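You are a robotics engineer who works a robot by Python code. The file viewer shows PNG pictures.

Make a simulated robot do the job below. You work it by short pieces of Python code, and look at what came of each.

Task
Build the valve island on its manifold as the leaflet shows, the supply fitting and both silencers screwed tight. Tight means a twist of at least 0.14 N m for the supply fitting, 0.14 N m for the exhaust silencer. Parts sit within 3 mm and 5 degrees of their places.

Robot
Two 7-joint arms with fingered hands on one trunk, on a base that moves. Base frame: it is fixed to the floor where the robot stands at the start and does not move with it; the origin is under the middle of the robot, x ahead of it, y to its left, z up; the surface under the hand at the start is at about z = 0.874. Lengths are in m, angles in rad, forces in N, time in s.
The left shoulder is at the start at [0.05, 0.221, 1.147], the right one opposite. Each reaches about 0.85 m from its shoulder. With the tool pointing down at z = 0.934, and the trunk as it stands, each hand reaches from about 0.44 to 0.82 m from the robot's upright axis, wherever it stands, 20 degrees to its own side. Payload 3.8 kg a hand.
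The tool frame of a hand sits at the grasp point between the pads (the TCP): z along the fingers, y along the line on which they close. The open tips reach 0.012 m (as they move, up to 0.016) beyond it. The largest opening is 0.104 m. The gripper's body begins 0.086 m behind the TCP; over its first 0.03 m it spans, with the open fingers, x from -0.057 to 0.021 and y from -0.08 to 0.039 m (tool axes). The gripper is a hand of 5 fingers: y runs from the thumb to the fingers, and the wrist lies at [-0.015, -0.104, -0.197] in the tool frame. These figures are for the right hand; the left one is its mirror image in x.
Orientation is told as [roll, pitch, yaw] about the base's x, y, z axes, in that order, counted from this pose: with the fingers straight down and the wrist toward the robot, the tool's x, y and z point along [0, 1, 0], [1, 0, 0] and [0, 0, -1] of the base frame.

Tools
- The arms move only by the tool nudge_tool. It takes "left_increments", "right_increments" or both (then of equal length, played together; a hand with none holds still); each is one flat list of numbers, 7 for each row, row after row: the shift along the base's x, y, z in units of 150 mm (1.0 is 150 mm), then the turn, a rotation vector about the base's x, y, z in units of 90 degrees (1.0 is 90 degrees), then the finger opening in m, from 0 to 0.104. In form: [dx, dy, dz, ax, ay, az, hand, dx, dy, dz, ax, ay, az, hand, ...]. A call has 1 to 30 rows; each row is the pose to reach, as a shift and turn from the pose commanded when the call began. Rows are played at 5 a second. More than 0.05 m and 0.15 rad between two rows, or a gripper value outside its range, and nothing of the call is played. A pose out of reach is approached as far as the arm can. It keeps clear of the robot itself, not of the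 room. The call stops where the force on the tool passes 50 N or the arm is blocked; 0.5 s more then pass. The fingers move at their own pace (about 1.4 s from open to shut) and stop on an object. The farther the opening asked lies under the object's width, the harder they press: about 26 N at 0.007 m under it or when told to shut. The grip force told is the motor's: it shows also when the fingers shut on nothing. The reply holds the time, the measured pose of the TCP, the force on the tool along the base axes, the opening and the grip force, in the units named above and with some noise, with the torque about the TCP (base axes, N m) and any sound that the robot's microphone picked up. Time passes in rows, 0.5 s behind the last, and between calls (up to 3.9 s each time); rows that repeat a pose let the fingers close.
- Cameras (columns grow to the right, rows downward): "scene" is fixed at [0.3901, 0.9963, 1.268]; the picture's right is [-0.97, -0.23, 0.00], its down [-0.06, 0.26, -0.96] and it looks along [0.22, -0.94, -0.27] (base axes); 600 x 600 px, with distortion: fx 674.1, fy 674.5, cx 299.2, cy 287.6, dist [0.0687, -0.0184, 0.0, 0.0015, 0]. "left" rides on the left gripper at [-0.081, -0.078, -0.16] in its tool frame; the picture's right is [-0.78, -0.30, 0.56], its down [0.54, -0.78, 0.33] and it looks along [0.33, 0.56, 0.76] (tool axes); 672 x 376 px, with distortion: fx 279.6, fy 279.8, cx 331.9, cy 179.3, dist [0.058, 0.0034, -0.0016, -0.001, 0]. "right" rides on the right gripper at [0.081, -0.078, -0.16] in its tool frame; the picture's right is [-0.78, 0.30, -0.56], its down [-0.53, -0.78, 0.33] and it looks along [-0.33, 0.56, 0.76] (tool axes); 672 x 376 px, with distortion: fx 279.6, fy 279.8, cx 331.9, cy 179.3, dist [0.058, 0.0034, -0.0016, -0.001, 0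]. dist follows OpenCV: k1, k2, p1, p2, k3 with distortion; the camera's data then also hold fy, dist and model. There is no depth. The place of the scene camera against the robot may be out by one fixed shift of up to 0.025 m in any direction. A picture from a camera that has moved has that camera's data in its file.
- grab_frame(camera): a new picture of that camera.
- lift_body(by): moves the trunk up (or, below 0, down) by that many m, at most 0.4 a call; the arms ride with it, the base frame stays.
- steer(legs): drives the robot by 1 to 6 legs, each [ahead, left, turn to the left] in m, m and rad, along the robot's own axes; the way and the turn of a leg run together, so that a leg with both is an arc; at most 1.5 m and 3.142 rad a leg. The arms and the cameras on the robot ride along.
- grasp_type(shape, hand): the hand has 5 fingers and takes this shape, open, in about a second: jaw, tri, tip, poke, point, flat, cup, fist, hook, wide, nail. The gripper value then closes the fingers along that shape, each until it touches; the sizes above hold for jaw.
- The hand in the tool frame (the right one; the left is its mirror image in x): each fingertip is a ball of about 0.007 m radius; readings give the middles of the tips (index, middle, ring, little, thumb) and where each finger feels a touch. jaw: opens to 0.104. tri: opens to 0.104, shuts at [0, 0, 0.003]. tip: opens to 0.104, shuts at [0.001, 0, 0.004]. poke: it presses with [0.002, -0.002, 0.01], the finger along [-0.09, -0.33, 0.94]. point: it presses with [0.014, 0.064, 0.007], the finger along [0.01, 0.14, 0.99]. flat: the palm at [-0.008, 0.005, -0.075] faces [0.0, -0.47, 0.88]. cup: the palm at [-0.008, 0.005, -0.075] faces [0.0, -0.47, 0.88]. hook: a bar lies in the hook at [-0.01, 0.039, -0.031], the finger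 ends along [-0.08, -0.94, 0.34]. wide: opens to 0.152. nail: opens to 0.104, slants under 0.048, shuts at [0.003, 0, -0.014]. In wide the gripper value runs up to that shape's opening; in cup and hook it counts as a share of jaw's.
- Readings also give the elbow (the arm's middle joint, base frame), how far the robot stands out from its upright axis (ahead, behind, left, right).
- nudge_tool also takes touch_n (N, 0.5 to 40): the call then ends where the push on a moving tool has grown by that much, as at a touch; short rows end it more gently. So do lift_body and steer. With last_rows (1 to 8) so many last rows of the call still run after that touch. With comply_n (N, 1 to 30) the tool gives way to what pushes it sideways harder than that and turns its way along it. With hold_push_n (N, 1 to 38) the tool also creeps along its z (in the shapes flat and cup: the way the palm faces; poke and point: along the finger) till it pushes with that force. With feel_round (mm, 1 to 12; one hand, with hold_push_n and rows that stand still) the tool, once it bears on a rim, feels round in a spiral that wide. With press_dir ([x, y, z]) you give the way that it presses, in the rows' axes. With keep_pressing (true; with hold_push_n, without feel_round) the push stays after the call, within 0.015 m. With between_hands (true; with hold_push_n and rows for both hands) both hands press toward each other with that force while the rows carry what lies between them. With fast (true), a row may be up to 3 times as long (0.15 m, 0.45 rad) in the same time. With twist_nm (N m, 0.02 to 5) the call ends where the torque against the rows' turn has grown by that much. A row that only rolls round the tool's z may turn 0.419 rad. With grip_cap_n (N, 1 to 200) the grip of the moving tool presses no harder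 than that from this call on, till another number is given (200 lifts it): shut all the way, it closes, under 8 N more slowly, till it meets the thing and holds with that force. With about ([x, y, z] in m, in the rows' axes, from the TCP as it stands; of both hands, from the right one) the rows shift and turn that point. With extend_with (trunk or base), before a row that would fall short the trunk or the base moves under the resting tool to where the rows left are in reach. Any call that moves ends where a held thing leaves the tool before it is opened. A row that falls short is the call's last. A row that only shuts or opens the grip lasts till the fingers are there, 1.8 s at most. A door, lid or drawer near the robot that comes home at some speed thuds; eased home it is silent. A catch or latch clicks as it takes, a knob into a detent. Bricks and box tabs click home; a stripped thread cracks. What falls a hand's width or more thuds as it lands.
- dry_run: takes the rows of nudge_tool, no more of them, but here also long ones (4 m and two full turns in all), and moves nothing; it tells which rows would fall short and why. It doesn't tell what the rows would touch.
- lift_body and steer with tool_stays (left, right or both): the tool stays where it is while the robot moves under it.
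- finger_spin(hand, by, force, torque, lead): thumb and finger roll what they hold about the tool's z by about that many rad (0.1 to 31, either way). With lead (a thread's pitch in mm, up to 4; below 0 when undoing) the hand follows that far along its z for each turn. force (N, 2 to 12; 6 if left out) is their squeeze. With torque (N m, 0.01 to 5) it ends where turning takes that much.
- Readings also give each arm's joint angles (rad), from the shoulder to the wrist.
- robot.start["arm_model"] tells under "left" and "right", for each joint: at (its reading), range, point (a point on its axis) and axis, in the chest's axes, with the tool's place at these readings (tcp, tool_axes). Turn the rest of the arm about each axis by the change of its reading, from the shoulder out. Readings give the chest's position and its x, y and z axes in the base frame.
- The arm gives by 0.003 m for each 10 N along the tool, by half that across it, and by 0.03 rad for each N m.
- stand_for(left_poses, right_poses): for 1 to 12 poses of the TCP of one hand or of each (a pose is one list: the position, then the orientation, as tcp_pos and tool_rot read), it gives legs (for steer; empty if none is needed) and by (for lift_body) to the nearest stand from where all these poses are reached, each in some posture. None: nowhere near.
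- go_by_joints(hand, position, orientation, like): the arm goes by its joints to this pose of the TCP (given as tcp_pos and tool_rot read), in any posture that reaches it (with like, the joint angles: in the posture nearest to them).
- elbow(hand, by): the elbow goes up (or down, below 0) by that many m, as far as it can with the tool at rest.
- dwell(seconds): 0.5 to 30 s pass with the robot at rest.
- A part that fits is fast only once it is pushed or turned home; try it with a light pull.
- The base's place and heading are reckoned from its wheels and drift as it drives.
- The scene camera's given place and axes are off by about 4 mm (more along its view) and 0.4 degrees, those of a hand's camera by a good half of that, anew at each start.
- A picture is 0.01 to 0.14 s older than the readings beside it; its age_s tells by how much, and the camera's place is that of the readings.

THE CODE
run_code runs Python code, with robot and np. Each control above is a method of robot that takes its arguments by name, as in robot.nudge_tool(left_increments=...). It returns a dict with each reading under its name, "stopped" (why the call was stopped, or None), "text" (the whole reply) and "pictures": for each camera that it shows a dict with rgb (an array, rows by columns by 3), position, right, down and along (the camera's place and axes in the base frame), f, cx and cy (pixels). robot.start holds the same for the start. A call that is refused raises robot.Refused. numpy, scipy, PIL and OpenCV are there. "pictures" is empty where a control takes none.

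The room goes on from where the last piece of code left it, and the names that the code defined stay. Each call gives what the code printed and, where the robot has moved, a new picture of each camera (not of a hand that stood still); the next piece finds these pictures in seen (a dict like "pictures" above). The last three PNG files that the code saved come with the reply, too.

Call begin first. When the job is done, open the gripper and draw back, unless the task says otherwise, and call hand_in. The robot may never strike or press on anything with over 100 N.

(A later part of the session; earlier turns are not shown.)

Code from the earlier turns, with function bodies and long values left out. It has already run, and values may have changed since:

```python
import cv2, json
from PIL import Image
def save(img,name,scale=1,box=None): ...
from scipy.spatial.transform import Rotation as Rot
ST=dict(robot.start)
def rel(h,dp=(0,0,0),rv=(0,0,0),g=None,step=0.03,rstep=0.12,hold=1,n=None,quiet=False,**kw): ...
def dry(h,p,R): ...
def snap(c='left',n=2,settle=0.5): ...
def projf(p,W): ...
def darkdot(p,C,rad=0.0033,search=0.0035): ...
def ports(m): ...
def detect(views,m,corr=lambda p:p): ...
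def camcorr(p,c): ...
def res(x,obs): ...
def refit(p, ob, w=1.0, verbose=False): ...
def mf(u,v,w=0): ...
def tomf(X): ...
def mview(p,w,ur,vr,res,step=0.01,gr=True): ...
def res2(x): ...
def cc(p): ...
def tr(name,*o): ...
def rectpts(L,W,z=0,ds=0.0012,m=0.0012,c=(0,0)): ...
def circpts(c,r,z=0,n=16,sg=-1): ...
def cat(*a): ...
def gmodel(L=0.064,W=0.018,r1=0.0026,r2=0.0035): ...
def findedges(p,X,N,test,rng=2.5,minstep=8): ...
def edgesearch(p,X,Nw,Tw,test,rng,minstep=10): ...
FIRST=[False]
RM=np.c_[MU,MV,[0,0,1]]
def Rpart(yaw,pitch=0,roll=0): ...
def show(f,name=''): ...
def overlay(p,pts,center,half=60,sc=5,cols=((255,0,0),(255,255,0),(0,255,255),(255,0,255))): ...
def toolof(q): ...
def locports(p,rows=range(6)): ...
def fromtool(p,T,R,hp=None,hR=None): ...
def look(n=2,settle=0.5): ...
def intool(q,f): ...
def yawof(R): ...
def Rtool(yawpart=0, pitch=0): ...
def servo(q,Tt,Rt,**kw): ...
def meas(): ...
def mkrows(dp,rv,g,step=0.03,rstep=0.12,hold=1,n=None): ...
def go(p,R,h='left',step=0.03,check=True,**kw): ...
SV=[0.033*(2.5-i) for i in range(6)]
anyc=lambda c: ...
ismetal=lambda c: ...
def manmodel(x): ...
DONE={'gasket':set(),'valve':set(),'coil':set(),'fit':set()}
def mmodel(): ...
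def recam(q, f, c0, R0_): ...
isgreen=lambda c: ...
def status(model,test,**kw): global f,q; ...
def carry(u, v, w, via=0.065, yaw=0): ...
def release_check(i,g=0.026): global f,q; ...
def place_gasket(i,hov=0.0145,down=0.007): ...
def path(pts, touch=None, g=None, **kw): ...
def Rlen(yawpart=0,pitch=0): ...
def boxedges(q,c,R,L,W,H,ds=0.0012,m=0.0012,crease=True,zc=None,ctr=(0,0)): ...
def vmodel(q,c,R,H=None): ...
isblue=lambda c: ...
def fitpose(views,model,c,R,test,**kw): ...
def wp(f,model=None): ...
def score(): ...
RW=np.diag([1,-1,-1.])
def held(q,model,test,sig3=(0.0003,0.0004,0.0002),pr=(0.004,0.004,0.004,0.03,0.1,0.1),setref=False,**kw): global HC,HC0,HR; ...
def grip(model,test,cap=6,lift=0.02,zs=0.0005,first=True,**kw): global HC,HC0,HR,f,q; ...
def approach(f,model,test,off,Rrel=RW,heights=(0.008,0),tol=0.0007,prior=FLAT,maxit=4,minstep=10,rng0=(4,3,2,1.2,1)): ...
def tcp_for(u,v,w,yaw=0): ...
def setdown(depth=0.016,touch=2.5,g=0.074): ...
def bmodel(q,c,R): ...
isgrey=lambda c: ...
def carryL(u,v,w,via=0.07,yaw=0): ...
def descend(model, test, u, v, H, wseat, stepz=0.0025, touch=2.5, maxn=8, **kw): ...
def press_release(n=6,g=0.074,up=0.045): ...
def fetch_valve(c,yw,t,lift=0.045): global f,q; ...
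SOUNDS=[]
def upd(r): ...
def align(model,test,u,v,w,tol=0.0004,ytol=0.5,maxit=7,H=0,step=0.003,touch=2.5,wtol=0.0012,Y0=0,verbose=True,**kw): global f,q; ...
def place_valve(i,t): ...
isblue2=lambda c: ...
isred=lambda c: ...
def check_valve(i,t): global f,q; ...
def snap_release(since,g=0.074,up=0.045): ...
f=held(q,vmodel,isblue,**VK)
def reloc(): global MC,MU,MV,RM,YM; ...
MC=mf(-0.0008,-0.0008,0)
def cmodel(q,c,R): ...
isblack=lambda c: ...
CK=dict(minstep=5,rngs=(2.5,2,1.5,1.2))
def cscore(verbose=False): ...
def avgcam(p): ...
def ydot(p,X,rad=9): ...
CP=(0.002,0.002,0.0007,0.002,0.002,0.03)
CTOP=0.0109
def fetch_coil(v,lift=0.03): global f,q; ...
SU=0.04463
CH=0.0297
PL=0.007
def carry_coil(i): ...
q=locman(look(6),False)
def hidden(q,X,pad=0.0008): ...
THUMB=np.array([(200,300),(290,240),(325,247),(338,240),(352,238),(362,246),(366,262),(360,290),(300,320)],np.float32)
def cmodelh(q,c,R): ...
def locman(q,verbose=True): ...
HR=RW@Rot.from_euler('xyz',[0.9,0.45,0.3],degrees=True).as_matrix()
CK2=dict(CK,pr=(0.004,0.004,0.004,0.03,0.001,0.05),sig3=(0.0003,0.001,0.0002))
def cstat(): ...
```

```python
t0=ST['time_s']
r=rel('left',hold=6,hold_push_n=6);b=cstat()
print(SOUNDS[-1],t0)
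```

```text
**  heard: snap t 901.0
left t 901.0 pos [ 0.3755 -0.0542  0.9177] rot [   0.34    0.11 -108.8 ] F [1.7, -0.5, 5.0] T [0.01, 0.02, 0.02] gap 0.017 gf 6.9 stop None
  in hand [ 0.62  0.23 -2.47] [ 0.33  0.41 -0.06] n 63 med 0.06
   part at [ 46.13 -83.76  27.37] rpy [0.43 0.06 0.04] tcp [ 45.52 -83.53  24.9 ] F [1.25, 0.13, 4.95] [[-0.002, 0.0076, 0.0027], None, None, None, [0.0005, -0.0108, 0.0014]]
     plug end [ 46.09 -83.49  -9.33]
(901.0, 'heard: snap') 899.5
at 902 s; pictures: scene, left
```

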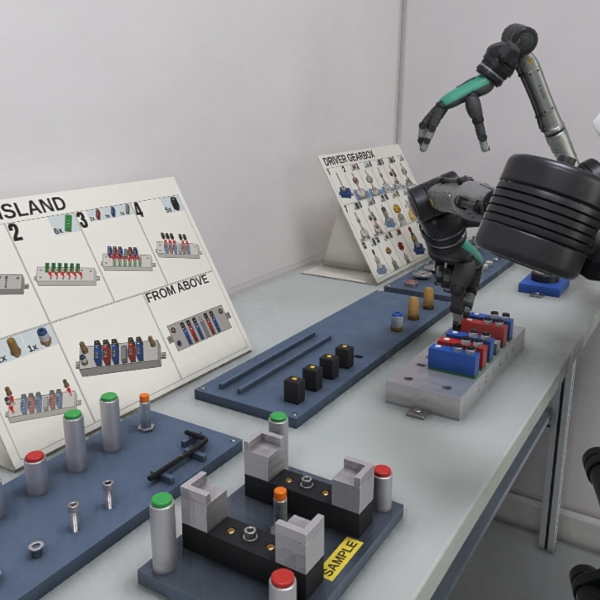

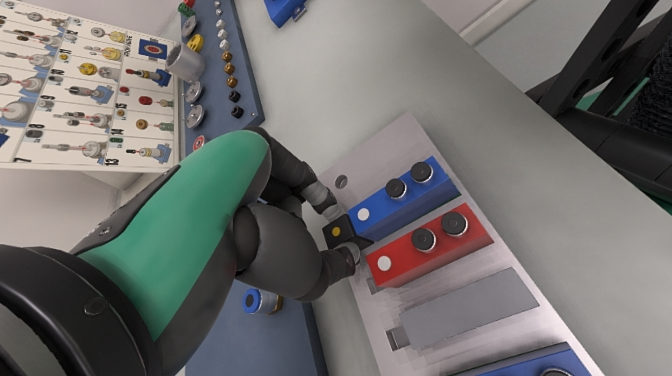

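```python
rel('left',(0,0,0.0015),n=1,quiet=True);rel('left',g=0.027,hold=3,quiet=True);rel('left',(0,0,0.03),step=0.005,quiet=True)
def check_coil(i):
    global q,f
    q=locman(look(),False);f=fitpose(q,cmodelh0,mf(SU,SV[i],CH),Rpart(0),isblack,prior=(0.0006,0.0006,0.003,0.01,0.01,0.02),**CK);show(f,'coil %d'%(i+1))
    Image.fromarray(overlay(q,[wp(f)],f['c'],70,6)).save('c.png')
def cmodelh0(q,c,R):
    P_,N,T=cmodel(q,c,R);k=~hidden(q,c+P_@R.T);return P_[k],N[k],T[k]
check_coil(5);DONE['coil'].add(5)
def bring_coil(v,i):
    global HR
    if not fetch_coil(v): return False
    t=tomf(ST['left_tcp_pos']);rel('left',(0,0,0.075-t[2]),step=0.012,quiet=True)
    Tt,Rt=tcp_for(SU+0.003,SV[i],0.075);go([Tt[0],Tt[1],MC[2]+0.075],Rt,step=0.02)
    q_=look(4);held(q_,cmodelh,isblack,sig3=(0.0005,0.001,0.0002),**CK)   # pitch, seen free of the valves
    Tt,Rt=tcp_for(SU+0.003,SV[i],0.05);go(Tt,Rt,step=0.006)
    align(cmodelh,isblack,SU+0.001,SV[i],0.046,tol=0.0012,ytol=1.5,H=CH+PL,**CK2)
    return align(cmodelh,isblack,SU,SV[i],CH+PL+0.0018,tol=0.0004,ytol=1.0,H=CH+PL,**CK2)
def insert_coil(i,tries=6,goal=0.0335):
    for k in range(tries):
        b=tomf(f['c']-f['R'][:,2]*(CH+PL));e=np.clip([SU-b[0],SV[i]-b[1]],-0.001,0.001)*0.8;dz=goal-tomf(f['c'])[2];n=int(np.ceil(-dz/0.0011))
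        r=path([(e[0],e[1],dz*(j+1)/n) for j in range(n)]+[(e[0],e[1],dz)],touch=1.5)
        b=cstat()
        if tomf(f['c'])[2]<goal+0.0008 and ST['left_mean force'][2]<1.5: return True
        if b[2]<-0.002 and ST['left_mean force'][2]<1.0: continue
        print('  not in; lift and re-aim');path([(0,0,0.0015),(0,0,0.003),(0,0,0.003)])
        align(cmodelh,isblack,SU,SV[i],CH+PL+0.0015,tol=0.0004,ytol=1.0,H=CH+PL,**CK2)
    return False
ok=bring_coil(0.1051,4);print(ok)
print(insert_coil(4))
Image.fromarray(overlay(q,[wp(f)],f['c'],60,7)).save('b.png')
```

```text
coil 6 mf(mm) [ 44.87 -82.52  29.72] rpy [-0.08  0.15 -0.14] n 80 med 0.07 bias -0.05 sd [0.34 0.32 0.72] [0.25 0.33 0.37]
 mf(mm) [151.98 105.24  10.84] rpy [ 0.06 -0.    0.3 ] n 125 med 0.08 bias -0.05 sd [0.2  0.2  0.47] [0.1  0.1  0.36]
  servo d(mm) [ 1.59 -0.14 -7.53] rot [ 0.03 -0.24  0.35]
  servo d(mm) [  0.41  -0.6  -17.08] rot [0.19 0.17 0.13]
  servo d(mm) [ 0.1  -0.21  0.48] rot [-0.05 -0.04 -0.96]
  servo d(mm) [ 0.64 -0.85 -0.93] rot [-0.04 -0.03  0.07]
  part in tool [-0.12  0.06 -1.91] n 127 None
left t 921.8 pos [0.538  0.0897 0.9007] rot [  -0.11    0.11 -108.92] F [0.6, -0.5, 1.0] T [0.01, -0.01, 0.01] gap 0.0155 gf 7.6 stop None
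  touch [[-0.0013, 0.0088, 0.0038], None, None, None, [0.0003, -0.0094, 0.0027]]
  in hand [-0.04  1.42 -1.95] [ 1.73  0.67 -1.39] n 121 med 0.07
  in hand [ 0.02  1.47 -1.86] [ 1.78  0.74 -1.37] n 119 med 0.07
  F [-0.15, -0.4, -0.16] 0.0155 6.5
left t 924.5 pos [0.538  0.0889 0.9314] rot [  -0.11    0.11 -108.92] F [-0.2, 0.4, 0.3] T [0.02, -0.03, -0.03] gap 0.0156 gf 7.0 stop None
  in hand [-0.22  1.64 -1.71] [1.79 0.92 0.18] n 121 med 0.06
  touch [[-0.0006, 0.0084, 0.0044], None, None, None, [-0.0011, -0.0089, 0.003]] 0.0156 [-0.07, -0.01, -0.35]
  in hand [-0.32  1.66 -1.77] [1.86 0.73 0.45] n 96 med 0.07
  in hand [-0.28  1.69 -1.75] [1.92 0.71 0.62] n 111 med 0.07
   part at [ 49.44 -50.3   48.76] err [-3.35 -0.42 -2.76] rpy [1.92 0.68 0.94] F [0.18, -0.12, -0.4] man n 166 0.10
  in hand [-0.23  1.68 -1.71] [1.77 0.71 0.63] n 79 med 0.06
   part at [ 46.19 -51.25  45.26] err [-0.02  0.46  0.74] rpy [ 2.01  0.84 -0.2 ] F [-0.43, 0.17, -0.84] man n 167 0.10
  in hand [-0.23  1.69 -1.71] [1.79 0.7  0.68] n 81 med 0.06
   part at [ 46.19 -51.27  45.26] err [-1.02  0.47 -6.76] rpy [ 2.03  0.84 -0.15] F [-0.02, 0.22, 0.06] man n 166 0.11
  in hand [-0.24  1.78 -1.75] [4.1  0.7  0.65] n 72 med 0.14
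   part at [ 45.11 -51.49  38.68] err [ 0.07 -0.77 -0.18] rpy [ 4.32  0.88 -0.17] F [-0.23, -0.11, -0.3] man n 163 0.10
  in hand [-0.28  1.93 -1.78] [6.38 0.68 0.86] n 70 med 0.24
   part at [ 45.34 -52.05  39.77] err [-0.15 -1.66 -1.27] rpy [6.58 0.81 0.53] F [-0.31, 0.35, -0.08] man n 164 0.10
  in hand [-0.2   0.73 -1.74] [3.22 0.6  1.88] n 69 med 0.16
   part at [ 45.09 -51.19  38.2 ] err [ 0.04 -0.46  0.3 ] rpy [3.38 0.72 1.08] F [-0.02, 0.05, -0.16] man n 164 0.09
  in hand [-0.17  0.75 -1.74] [3.45 0.6  1.8 ] n 65 med 0.17
   part at [ 44.83 -51.76  37.07] err [ 0.29 -0.05  1.43] rpy [ 3.6   0.77 -0.01] F [-0.69, 0.09, -0.73] man n 159 0.12
  in hand [ 0.12  0.94 -1.82] [4.64 0.71 0.25] n 72 med 0.20
   part at [ 45.42 -51.47  39.12] err [-0.29 -1.13 -0.62] rpy [ 4.82  0.93 -1.57] F [0.03, 0.39, -0.44] man n 163 0.10
  in hand [ 0.04  0.98 -1.85] [5.3  0.72 0.1 ] n 77 med 0.24
   part at [ 46.16 -51.73  39.3 ] err [-0.95 -1.27 -0.8 ] rpy [ 5.46  0.95 -0.41] F [-0.49, -0.07, -0.27] man n 159 0.09
  in hand [ 0.16  1.11 -1.83] [7.1  0.73 0.04] n 66 med 0.29
   part at [ 44.51 -53.1   37.71] err [ 0.67 -1.02  0.79] rpy [7.22 0.87 0.04] F [0.02, -0.05, -0.31] man n 160 0.10
False
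   stopped in row 4 (left hand): the force on the tool changed by as much as was asked; the c
  in hand [ 0.19  0.53 -1.82] [ 7.09  0.76 -0.22] n 66 med 0.32
   part at [ 45.6  -53.77  35.9 ] rpy [ 7.19  0.94 -0.23] tcp [ 45.4  -53.24  34.08] F [0.03, 0.53, 0.26] [[-0.0008, 0.0093, 0.0037], None, None, None, [0.0, -0.0106, 0.0029]]
     plug end [ 45.02 -49.18  -0.51]
  not in; lift and re-aim
  in hand [ 0.17  0.31 -1.75] [ 1.13  0.76 -0.27] n 73 med 0.08
   part at [ 44.98 -54.31  39.24] err [ 0.29  4.02 -1.04] rpy [ 1.23  1.01 -0.31] F [0.02, 0.03, -0.31] man n 163 0.10
  in hand [ 0.16  0.28 -1.77] [ 0.94  0.75 -0.46] n 76 med 0.08
   part at [ 46.12 -49.68  38.39] err [-0.95 -0.52 -0.19] rpy [ 1.09  0.86 -0.46] F [-0.04, 0.08, -0.2] man n 156 0.11
  in hand [ 0.16  0.28 -1.77] [ 0.95  0.75 -0.45] n 67 med 0.08
   part at [ 44.41 -49.89  38.59] err [ 0.86 -0.28 -0.39] rpy [1.06 1.   0.07] F [0.77, 0.15, -0.32] man n 154 0.09
  in hand [-0.41  0.6  -1.66] [ 1.2   0.74 -0.33] n 74 med 0.06
   part at [ 44.49 -50.25  37.46] err [ 0.77 -0.09  0.74] rpy [1.31 0.98 0.16] F [-0.02, -0.22, -0.43] man n 148 0.10
  in hand [-0.39  0.61 -1.64] [ 1.21  0.74 -0.38] n 76 med 0.05
   part at [ 45.46 -50.16  38.63] err [-0.18 -0.18 -0.43] rpy [1.31 1.01 0.11] F [0.07, -0.24, -0.17] man n 154 0.09
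  in hand [-0.41  0.65 -1.65] [ 1.09  0.74 -0.47] n 74 med 0.06
   part at [ 45.65 -50.68  33.56] rpy [1.25 1.05 0.02] tcp [ 46.05 -50.02  31.91] F [-0.03, -0.19, -0.04] [[-0.0001, 0.0081, 0.0035], None, None, None, [-0.0012, -0.0097, 0.0032]]
     plug end [ 44.98 -49.88  -3.13]
True
at 954 s; pictures: scene, left, c.png, a.png, b.png
```

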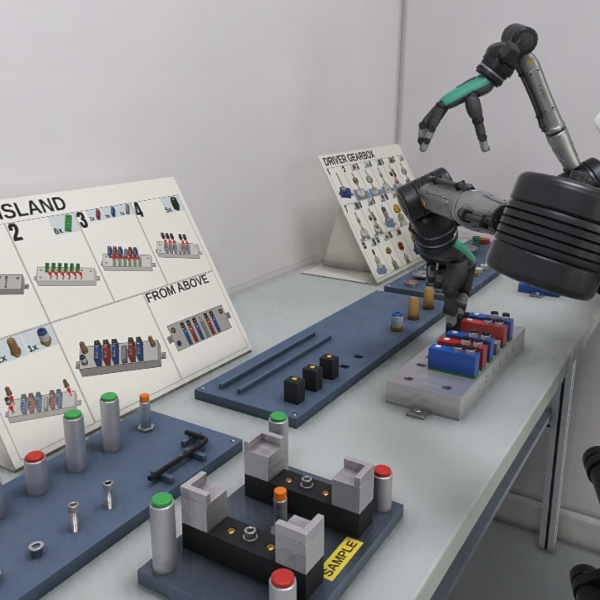

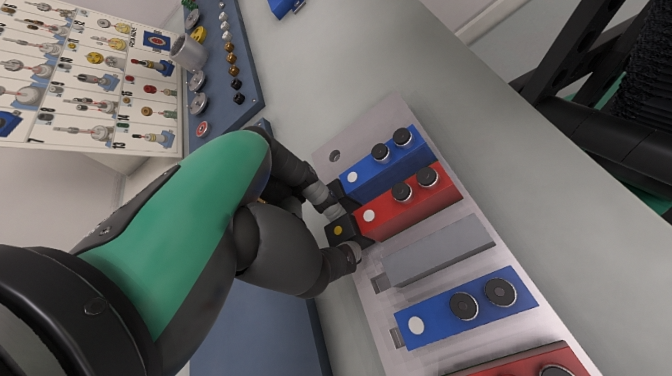

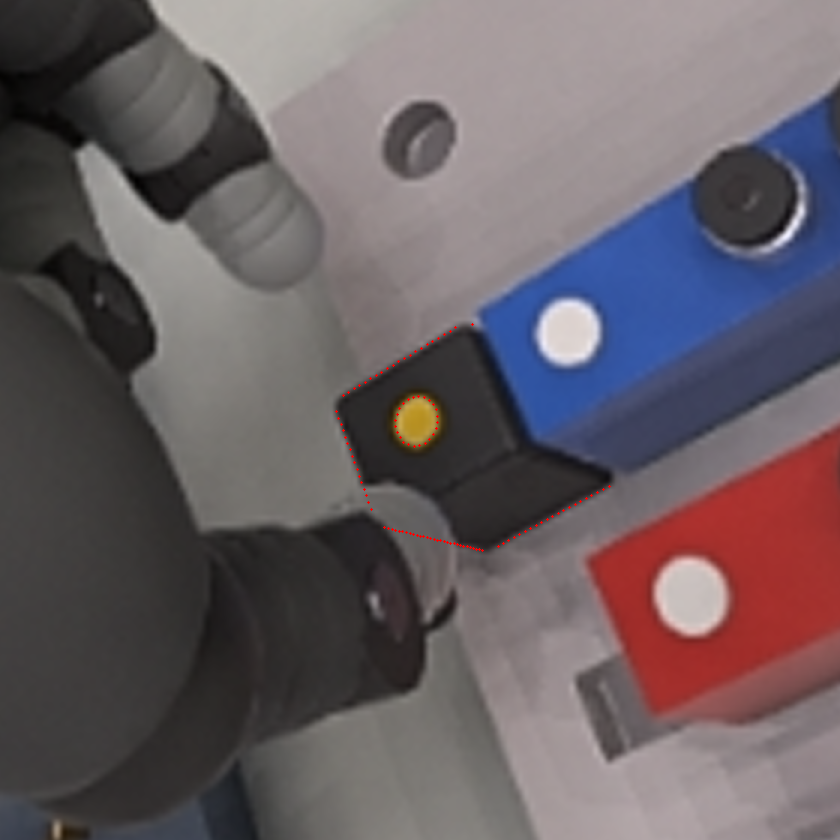

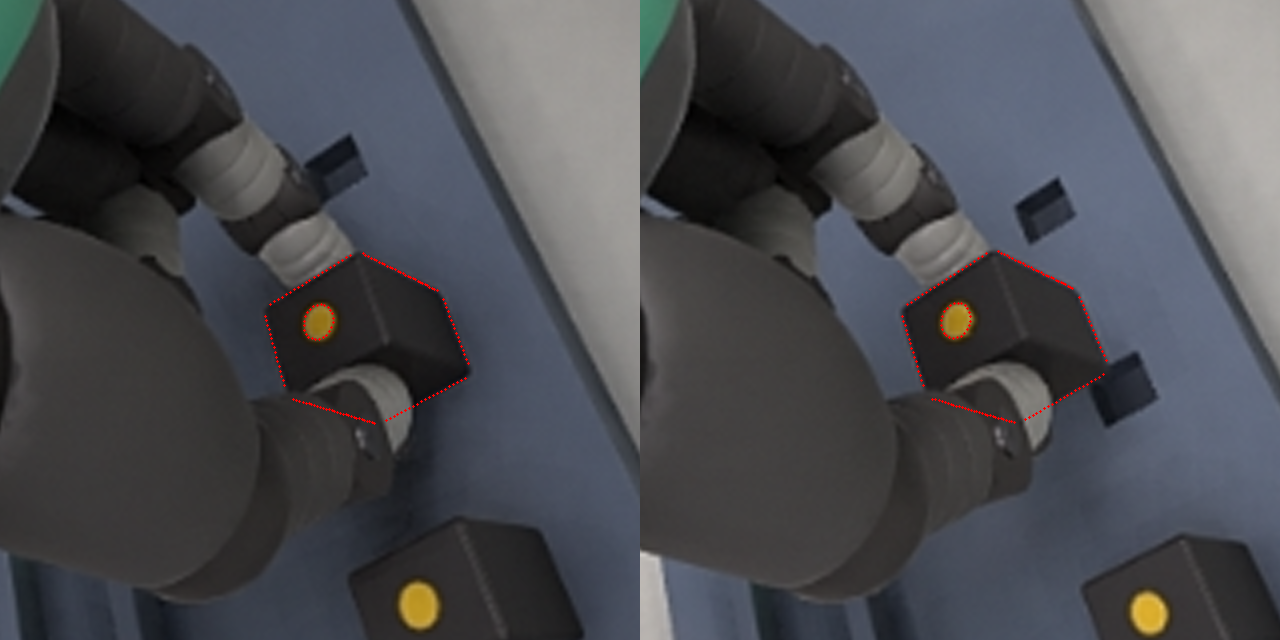

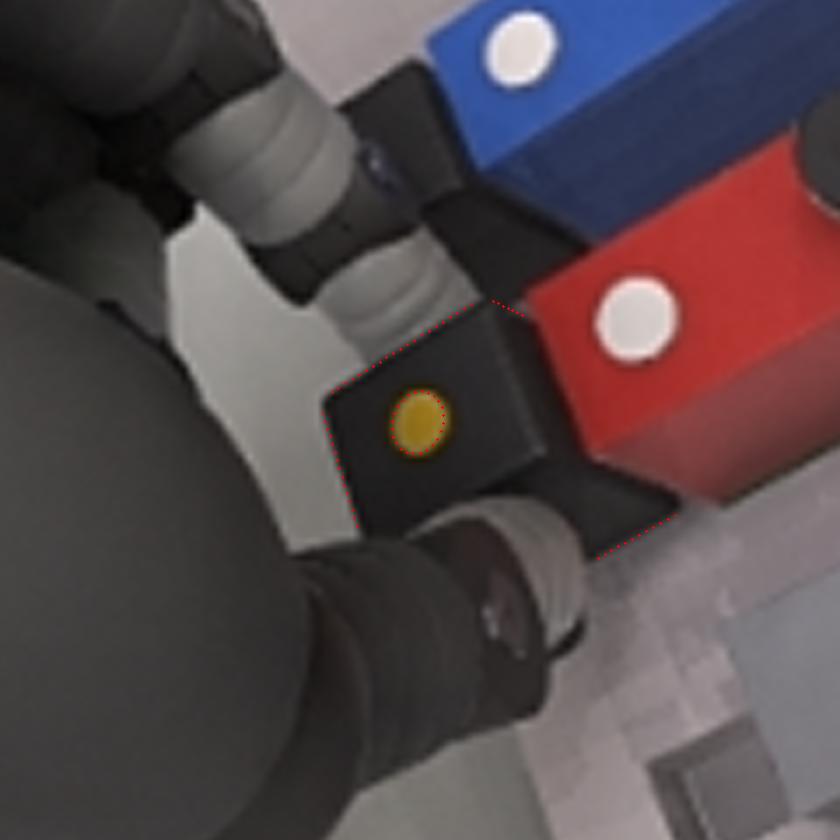

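```python
def finish_coil(i):
    global q
    t0=ST['time_s']
    r=path([(0,0,-0.001),(0,0,-0.002),(0,0,-0.002)],touch=2);b=cstat()
    if tomf(f['c'])[2]>0.0335: print('not deep');return False
    rel('left',g=0.0225,hold=3,quiet=True);print('  open',ST['left_finger_gap'],ST.get('left_touch'),ST['left_wrist_force'])
    rel('left',(0,0,0.022),step=0.004,quiet=True)
    check_coil(i)
    if tomf(f['c'])[2]>0.034: print('stands high');return False
    rel('left',(0,0,0.012),quiet=True)
    upd(robot.grasp_type(shape='poke',hand='left'));print(ST['left_fingertips'])
    q=locman(look(),False)
    servo(q,mf(SU+0.002,SV[i]-0.002,0.047),Rtool(0),step=0.004,quiet=True,touch_n=2)
    r=rel('left',(0,0,-0.010),n=10,touch_n=2,quiet=True);print(ST.get('left_touch'),tomf(ST['left_tcp_pos']))
    if not r['stopped']: print('no touch');return False
    for n in(6,9):
        r=rel('left',hold=6,hold_push_n=n,press_dir=[0,0,-1]);
        if any('snap' in l and t>=t0 for t,l in SOUNDS): break
    else: print('NO SNAP')
    p=snap();save(p['rgb'],'b.png',4,(250,140,450,320))
    rel('left',(0,0,0.025),step=0.005,quiet=True)
    upd(robot.grasp_type(shape='tip',hand='left'));rel('left',g=0.027,hold=2,quiet=True)
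    check_coil(i)
    ok=any('snap' in l and t>=t0 for t,l in SOUNDS)
    if ok: DONE['coil'].add(i)
    return ok
print(finish_coil(4))
```

```text
in hand [-0.46  0.58 -1.67] [ 1.14  0.74 -0.65] n 70 med 0.07
   part at [ 45.44 -50.99  31.38] rpy [ 1.25  1.   -0.13] tcp [ 45.88 -50.4   29.71] F [0.57, 0.57, 0.22] [[-0.001, 0.0101, 0.0035], None, None, None, [-0.0006, -0.0103, 0.0032]]
     plug end [ 44.8  -50.19  -5.3 ]
  open 0.0198 [[-0.0024, 0.0235, 0.0015], None, None, None, None] [1.3, 6.3, 2.4]
coil 5 mf(mm) [ 44.73 -49.36  29.42] rpy [0.1  0.28 0.23] n 83 med 0.06 bias -0.03 sd [0.33 0.32 0.71] [0.24 0.31 0.37]
[[-0.0019, 0.0065, 0.0049], [0.0097, -0.0031, -0.0423], [0.0253, -0.0062, -0.0517], [0.0381, -0.0097, -0.0566], [-0.0111, 0.0002, -0.0391]]
  servo d(mm) [  1.08  -1.78 -17.34] rot [-0.12 -0.28 -0.5 ]
   **  heard: snap t 967.2
left t 967.2 pos [ 0.3874 -0.0234  0.933 ] rot [   0.29   -0.06 -108.8 ] F [-0.5, 0.1, 3.2] T [-0.02, 0.03, -0.02] gap 0.0 gf 0.0 stop stopped in row 9 (left hand): the force on the tool changed by as much as was asked; the commanded pose now lies on the row's line, as far along as the tool got
[[-0.0046, 0.0029, 0.0112], None, None, None, None] [ 0.0466 -0.0517  0.0398]
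left t 969.1 pos [ 0.3875 -0.0233  0.933 ] rot [   0.29   -0.06 -108.8 ] F [-0.6, 0.7, 5.2] T [0.01, 0.02, -0.02] gap 0.0 gf 0.0 stop None
coil 5 mf(mm) [ 44.72 -49.4   30.26] rpy [-0.05  0.53  0.12] n 93 med 0.07 bias -0.05 sd [0.31 0.3  0.72] [0.23 0.31 0.38]
True
at 975 s; pictures: scene, left, b.png, c.png
```

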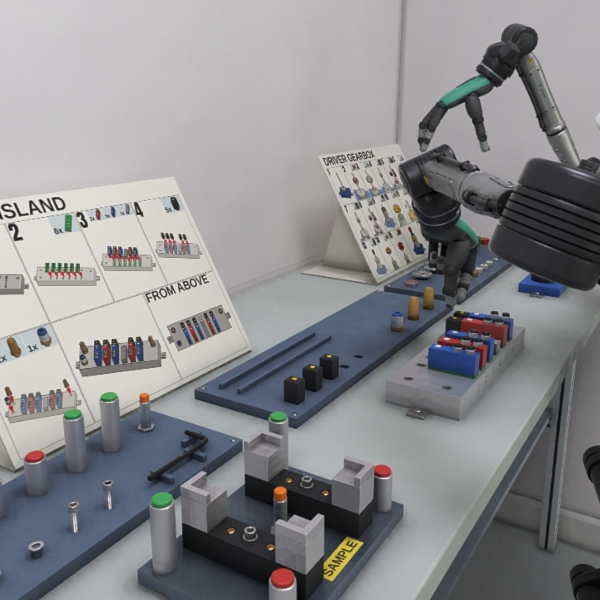

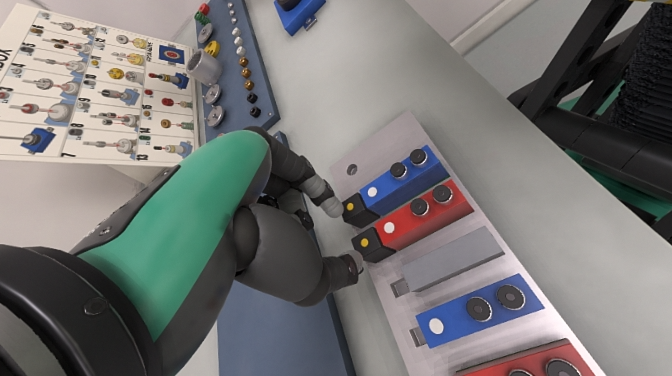

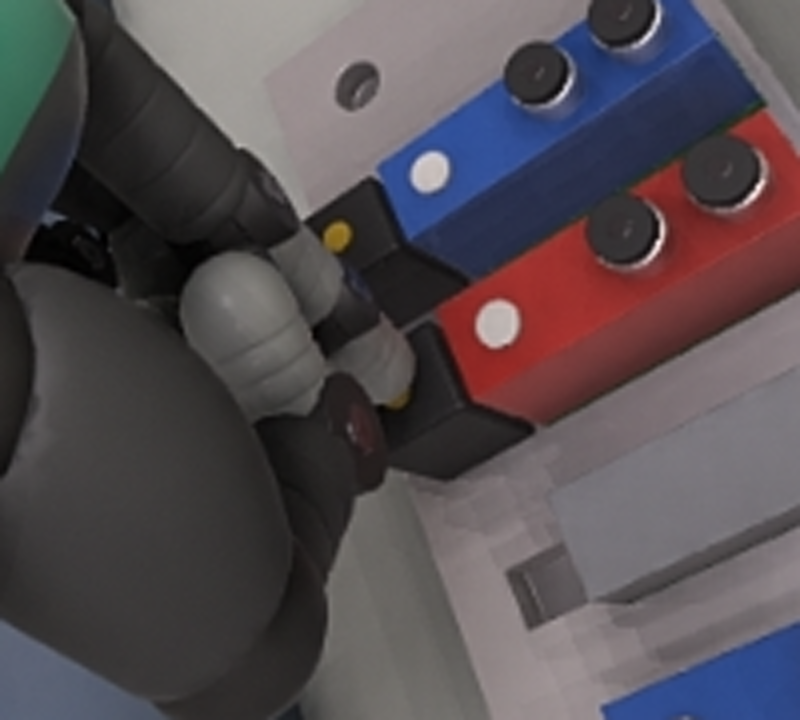

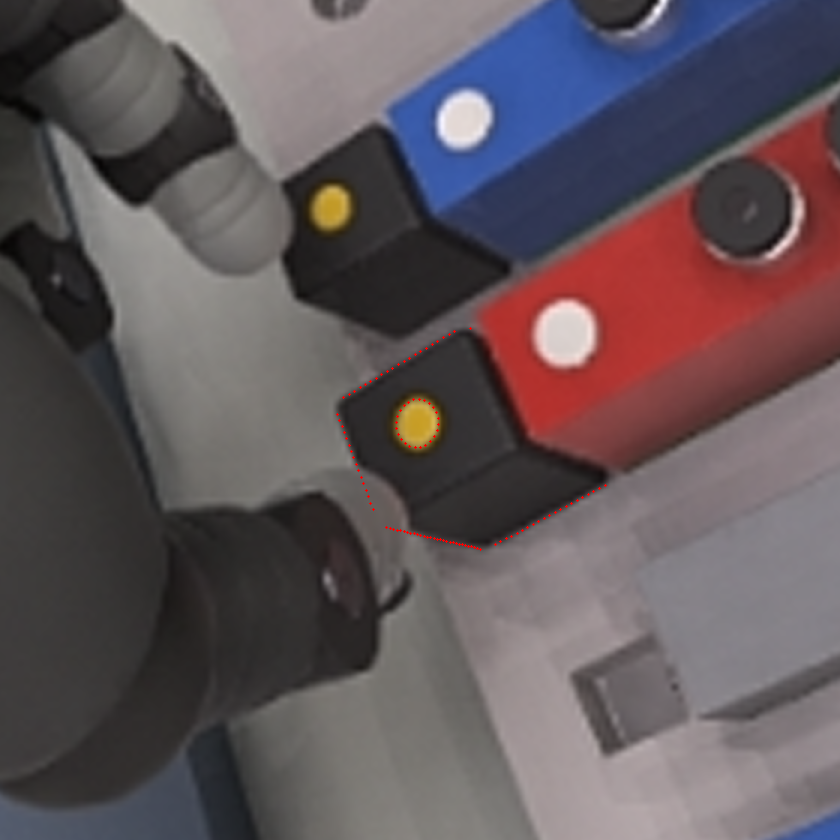

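```python
_held=held;HRREF=[None]
def held(q,model,test,**kw):
    global HR
    if model is cmodelh and HRREF[0] is not None: HR=HRREF[0].copy()
    return _held(q,model,test,**kw)
CK2=dict(minstep=8,rngs=(2.5,2,1.5,1.2),pr=(0.004,0.004,0.004,0.012,0.001,0.03),sig3=(0.0003,0.001,0.0002))
def fetch_coil(v,lift=0.03,dz=-0.0025):
    global q,f
    HRREF[0]=None
    t0=tomf(ST['left_tcp_pos'])
    if t0[2]<0.07: rel('left',(0,0,0.075-t0[2]),quiet=True)
    go(mf(0.1514,v,0.07),Rtool(0),g=0.027);go(mf(0.1514,v,0.034),Rtool(0),g=0.027)
    q,f,ok=approach(dict(c=mf(0.1514,v,CTOP),R=Rpart(0)),cmodel,isblack,(0.0,0,dz),heights=(0.017,0),prior=CP,minstep=5,tol=0.0008)
    return ok and grip(cmodel,isblack,cap=7,lift=lift,first=False,**CK)
def bring_coil(v,i,dz=-0.0025):
    global HR
    if not fetch_coil(v,dz=dz): raise Exception('fetch')
    t=tomf(ST['left_tcp_pos']);rel('left',(0,0,0.075-t[2]),step=0.012,quiet=True)
    Tt,Rt=tcp_for(SU+0.003,SV[i],0.075);go([Tt[0],Tt[1],MC[2]+0.075],Rt,step=0.02)
    q_=look(4);held(q_,cmodelh,isblack,sig3=(0.0005,0.001,0.0002),**CK);HRREF[0]=HR.copy()
    Tt,Rt=tcp_for(SU+0.003,SV[i],0.05);go(Tt,Rt,step=0.006)
    align(cmodelh,isblack,SU+0.001,SV[i],0.046,tol=0.0012,ytol=1.5,H=CH+PL,**CK2)
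    return align(cmodelh,isblack,SU,SV[i],CH+PL+0.0015,tol=0.0004,ytol=1.0,H=CH+PL,**CK2)
ok=bring_coil(0.1501,2);print(ok)
ok=insert_coil(2);print(ok)
if ok:
    t0=ST['time_s'];r=path([(0,0,-0.001),(0,0,-0.002),(0,0,-0.003),(0,0,-0.003)],touch=2.5);b=cstat()
    r=rel('left',hold=6,hold_push_n=5)
    if SOUNDS[-1][0]>=t0:
        rel('left',(0,0,0.0015),n=1,quiet=True);rel('left',g=0.027,hold=3,quiet=True);rel('left',(0,0,0.03),step=0.005,quiet=True);check_coil(2);DONE['coil'].add(2)
```

```text
mf(mm) [151.02 150.16  10.51] rpy [-0.    0.01  0.46] n 129 med 0.13 bias -0.10 sd [0.2  0.2  0.45] [0.1  0.1  0.39]
  servo d(mm) [ 2.   -0.91 -6.97] rot [-0.01  0.05  0.55]
  servo d(mm) [-0.67  1.22  0.74] rot [-0.04 -0.   -0.04]
  servo d(mm) [ 0.81 -1.55 -2.1 ] rot [0.03 0.07 0.13]
  servo d(mm) [-0.37  1.16  1.52] rot [-0.01  0.04  0.14]
  servo d(mm) [ -0.01  -0.55 -16.21] rot [ 0.06  0.11 -0.45]
  servo d(mm) [-0.23  0.11 -2.03] rot [ 0.04  0.03 -0.26]
  servo d(mm) [ 0.89 -0.48 -0.69] rot [ 0.05  0.07 -0.7 ]
  servo d(mm) [-0.62  1.25  1.06] rot [-0.07 -0.07  0.26]
  part in tool [ 0.74  0.17 -2.27] n 138 None
left t 993.5 pos [0.552  0.1334 0.9009] rot [  -0.4     0.23 -109.38] F [-0.7, -0.1, 0.1] T [0.01, -0.03, -0.03] gap 0.0129 gf 6.9 stop None
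  touch [[-0.0007, 0.0091, 0.004], None, None, None, [-0.0002, -0.0087, 0.003]]
  in hand [ 0.6   0.9  -2.56] [ 1.14 -0.5   0.47] n 123 med 0.09
  in hand [ 0.7   0.99 -2.42] [ 1.23 -0.39  0.44] n 122 med 0.08
  F [-0.41, 0.31, -0.2] 0.0132 7.0
left t 996.2 pos [0.5519 0.1339 0.932 ] rot [  -0.34    0.06 -109.26] F [-0.5, 0.0, -0.2] T [-0.02, -0.01, -0.02] gap 0.0132 gf 6.8 stop None
  in hand [ 0.46  0.76 -2.85] [ 1.02 -0.73  0.43] n 126 med 0.08
  touch [[-0.0006, 0.0084, 0.0039], None, None, None, [0.0, -0.0091, 0.0029]] 0.0132 [0.02, 0.28, -0.26]
  in hand [ 0.6   0.5  -2.81] [ 0.98 -0.62  0.54] n 107 med 0.07
  in hand [ 0.59  0.47 -2.85] [ 0.99 -0.62  0.55] n 107 med 0.06
   part at [49.6  16.56 51.02] err [-4.4  -0.64 -5.02] rpy [ 0.9  -0.67  0.45] F [-0.13, -0.19, -0.49] man n 221 0.12
  in hand [ 0.86  0.18 -2.82] [ 0.15 -0.61 -0.73] n 84 med 0.08
   part at [46.29 15.33 45.29] err [-1.01  1.    0.71] rpy [ 0.28 -0.54 -1.13] F [0.14, -0.22, -0.23] man n 208 0.11
  in hand [ 0.86  0.17 -2.83] [ 0.16 -0.61 -0.72] n 84 med 0.09
   part at [46.32 15.35 45.37] err [-2.03  0.97 -7.17] rpy [ 0.3  -0.52 -1.12] F [0.05, -0.47, -0.39] man n 211 0.11
  in hand [ 1.16  0.19 -3.  ] [ 0.62 -0.61  0.04] n 67 med 0.09
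   part at [43.4  16.13 38.92] err [ 0.9  -0.08 -0.72] rpy [ 0.69 -0.51  0.65] F [1.82, -0.59, 0.2] man n 192 0.15
  in hand [ 1.08  0.53 -3.  ] [ 1.36 -0.61  0.2 ] n 68 med 0.08
   part at [43.46 16.18 37.76] err [ 0.79 -0.59  0.44] rpy [ 1.43 -0.6   0.29] F [1.04, -1.04, -0.35] man n 192 0.13
  in hand [ 0.68  0.34 -2.92] [ 1.09 -0.61  0.21] n 72 med 0.07
   part at [43.52 15.96 38.47] err [ 0.78 -0.21 -0.27] rpy [ 1.18 -0.51 -0.21] F [-0.59, 0.02, -0.45] man n 189 0.12
  in hand [ 0.64  0.33 -2.96] [ 1.61 -0.61  0.4 ] n 76 med 0.10
   part at [44.81 15.24 37.92] err [-0.5   0.17  0.28] rpy [ 1.7  -0.51 -0.03] F [-0.18, -0.17, -0.26] man n 200 0.12
  in hand [ 0.68  0.11 -2.89] [ 0.24 -0.61 -0.28] n 70 med 0.07
   part at [43.83 15.7  38.24] err [ 0.48  0.6  -0.04] rpy [ 0.32 -0.5  -0.19] F [0.41, -0.34, -0.35] man n 192 0.13
  in hand [ 0.7   0.08 -2.86] [-0.36 -0.61 -0.34] n 70 med 0.06
   part at [44.42 16.51 38.04] err [-0.08  0.16  0.16] rpy [-0.25 -0.45 -0.25] F [0.13, -0.31, 0.06] man n 199 0.12
True
   stopped in row 5 (left hand): the force on the tool changed by as much as was asked; the c
  in hand [ 0.82  0.26 -2.9 ] [ 0.05 -0.6  -0.27] n 65 med 0.07
   part at [44.46 15.72 35.44] rpy [ 0.16 -0.49 -0.21] tcp [43.63 15.98 32.55] F [-0.15, -0.16, 1.67] [[-0.0006, 0.0078, 0.0028], None, None, None, [0.0001, -0.0104, 0.0032]]
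     plug end [44.77 15.82 -1.26]
  not in; lift and re-aim
  in hand [ 0.59  0.15 -2.83] [ 0.23 -0.61  0.4 ] n 69 med 0.08
   part at [43.47 16.83 37.78] err [ 0.85 -0.55  0.42] rpy [ 0.34 -0.47  0.49] F [1.25, -0.09, -0.22] man n 194 0.12
  in hand [ 0.1   0.37 -2.77] [ 1.29 -0.64  1.82] n 73 med 0.08
   part at [44.59 15.89 38.77] err [-0.23 -0.3  -0.57] rpy [ 1.4  -0.47  1.4 ] F [-0.11, -0.05, -0.46] man n 192 0.12
  in hand [ 0.76  0.03 -2.86] [-0.76 -0.61  0.65] n 71 med 0.06
   part at [45.61 16.45 37.86] err [-1.23  0.46  0.34] rpy [-0.62 -0.4  -1.11] F [0.0, 0.0, -0.11] man n 197 0.12
  in hand [ 0.78  0.05 -2.86] [-0.69 -0.61  0.65] n 67 med 0.06
   part at [44.22 16.46 37.7 ] err [0.13 0.42 0.5 ] rpy [-0.59 -0.43 -0.11] F [-0.14, -0.31, -0.24] man n 190 0.11
  in hand [ 0.77  0.05 -2.87] [-0.57 -0.61  0.68] n 70 med 0.07
   part at [44.57 17.44 38.37] err [-0.15 -0.65 -0.17] rpy [-0.45 -0.34 -0.09] F [-0.02, -0.06, -0.12] man n 191 0.12
  in hand [ 0.76  0.03 -2.87] [-0.67 -0.61  0.68] n 69 med 0.07
   part at [44.43 16.84 38.33] err [-0.05  0.02 -0.13] rpy [-0.57 -0.39 -0.07] F [-0.2, -0.15, -0.33] man n 191 0.12
  in hand [ 1.28  0.94 -3.04] [-0.41 -0.62 -1.17] n 64 med 0.10
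   part at [44.02 15.79 34.59] rpy [-0.34 -0.42 -1.92] tcp [42.74 16.75 31.55] F [0.3, -0.53, 0.28] [[-0.0001, 0.0089, 0.0031], None, None, None, [0.0012, -0.0096, 0.0014]]
     plug end [44.28 15.57 -2.11]
  in hand [ 0.59  1.   -2.87] [ 0.5  -0.61 -0.35] n 64 med 0.09
   part at [43.68 15.72 32.87] rpy [ 0.58 -0.41 -1.1 ] tcp [43.09 16.74 30.01] F [0.51, 0.18, -0.01] [[0.0, 0.0101, 0.0041], None, None, None, [0.0004, -0.0086, 0.0032]]
     plug end [43.95 16.09 -3.82]
True
  in hand [ 0.6   1.02 -2.89] [ 0.48 -0.61 -0.4 ] n 62 med 0.10
   part at [43.71 15.18 29.55] rpy [ 0.58 -0.43 -1.15] tcp [43.11 16.22 26.66] F [1.05, -0.02, 0.18] [[-0.0001, 0.0083, 0.0043], None, None, None, [0.0003, -0.0084, 0.0026]]
     plug end [43.99 15.55 -7.14]
   **  heard: snap t 1032.5
left t 1032.5 pos [0.4068 0.0419 0.9175] rot [  -0.17    0.17 -109.55] F [2.8, 0.4, 4.3] T [0.01, -0.01, 0.01] gap 0.0138 gf 7.6 stop None
coil 3 mf(mm) [44.76 16.54 29.99] rpy [-0.18  0.25 -0.37] n 81 med 0.06 bias -0.03 sd [0.32 0.32 0.7 ] [0.24 0.38 0.38]
at 1037 s; pictures: scene, left, a.png, c.png
```

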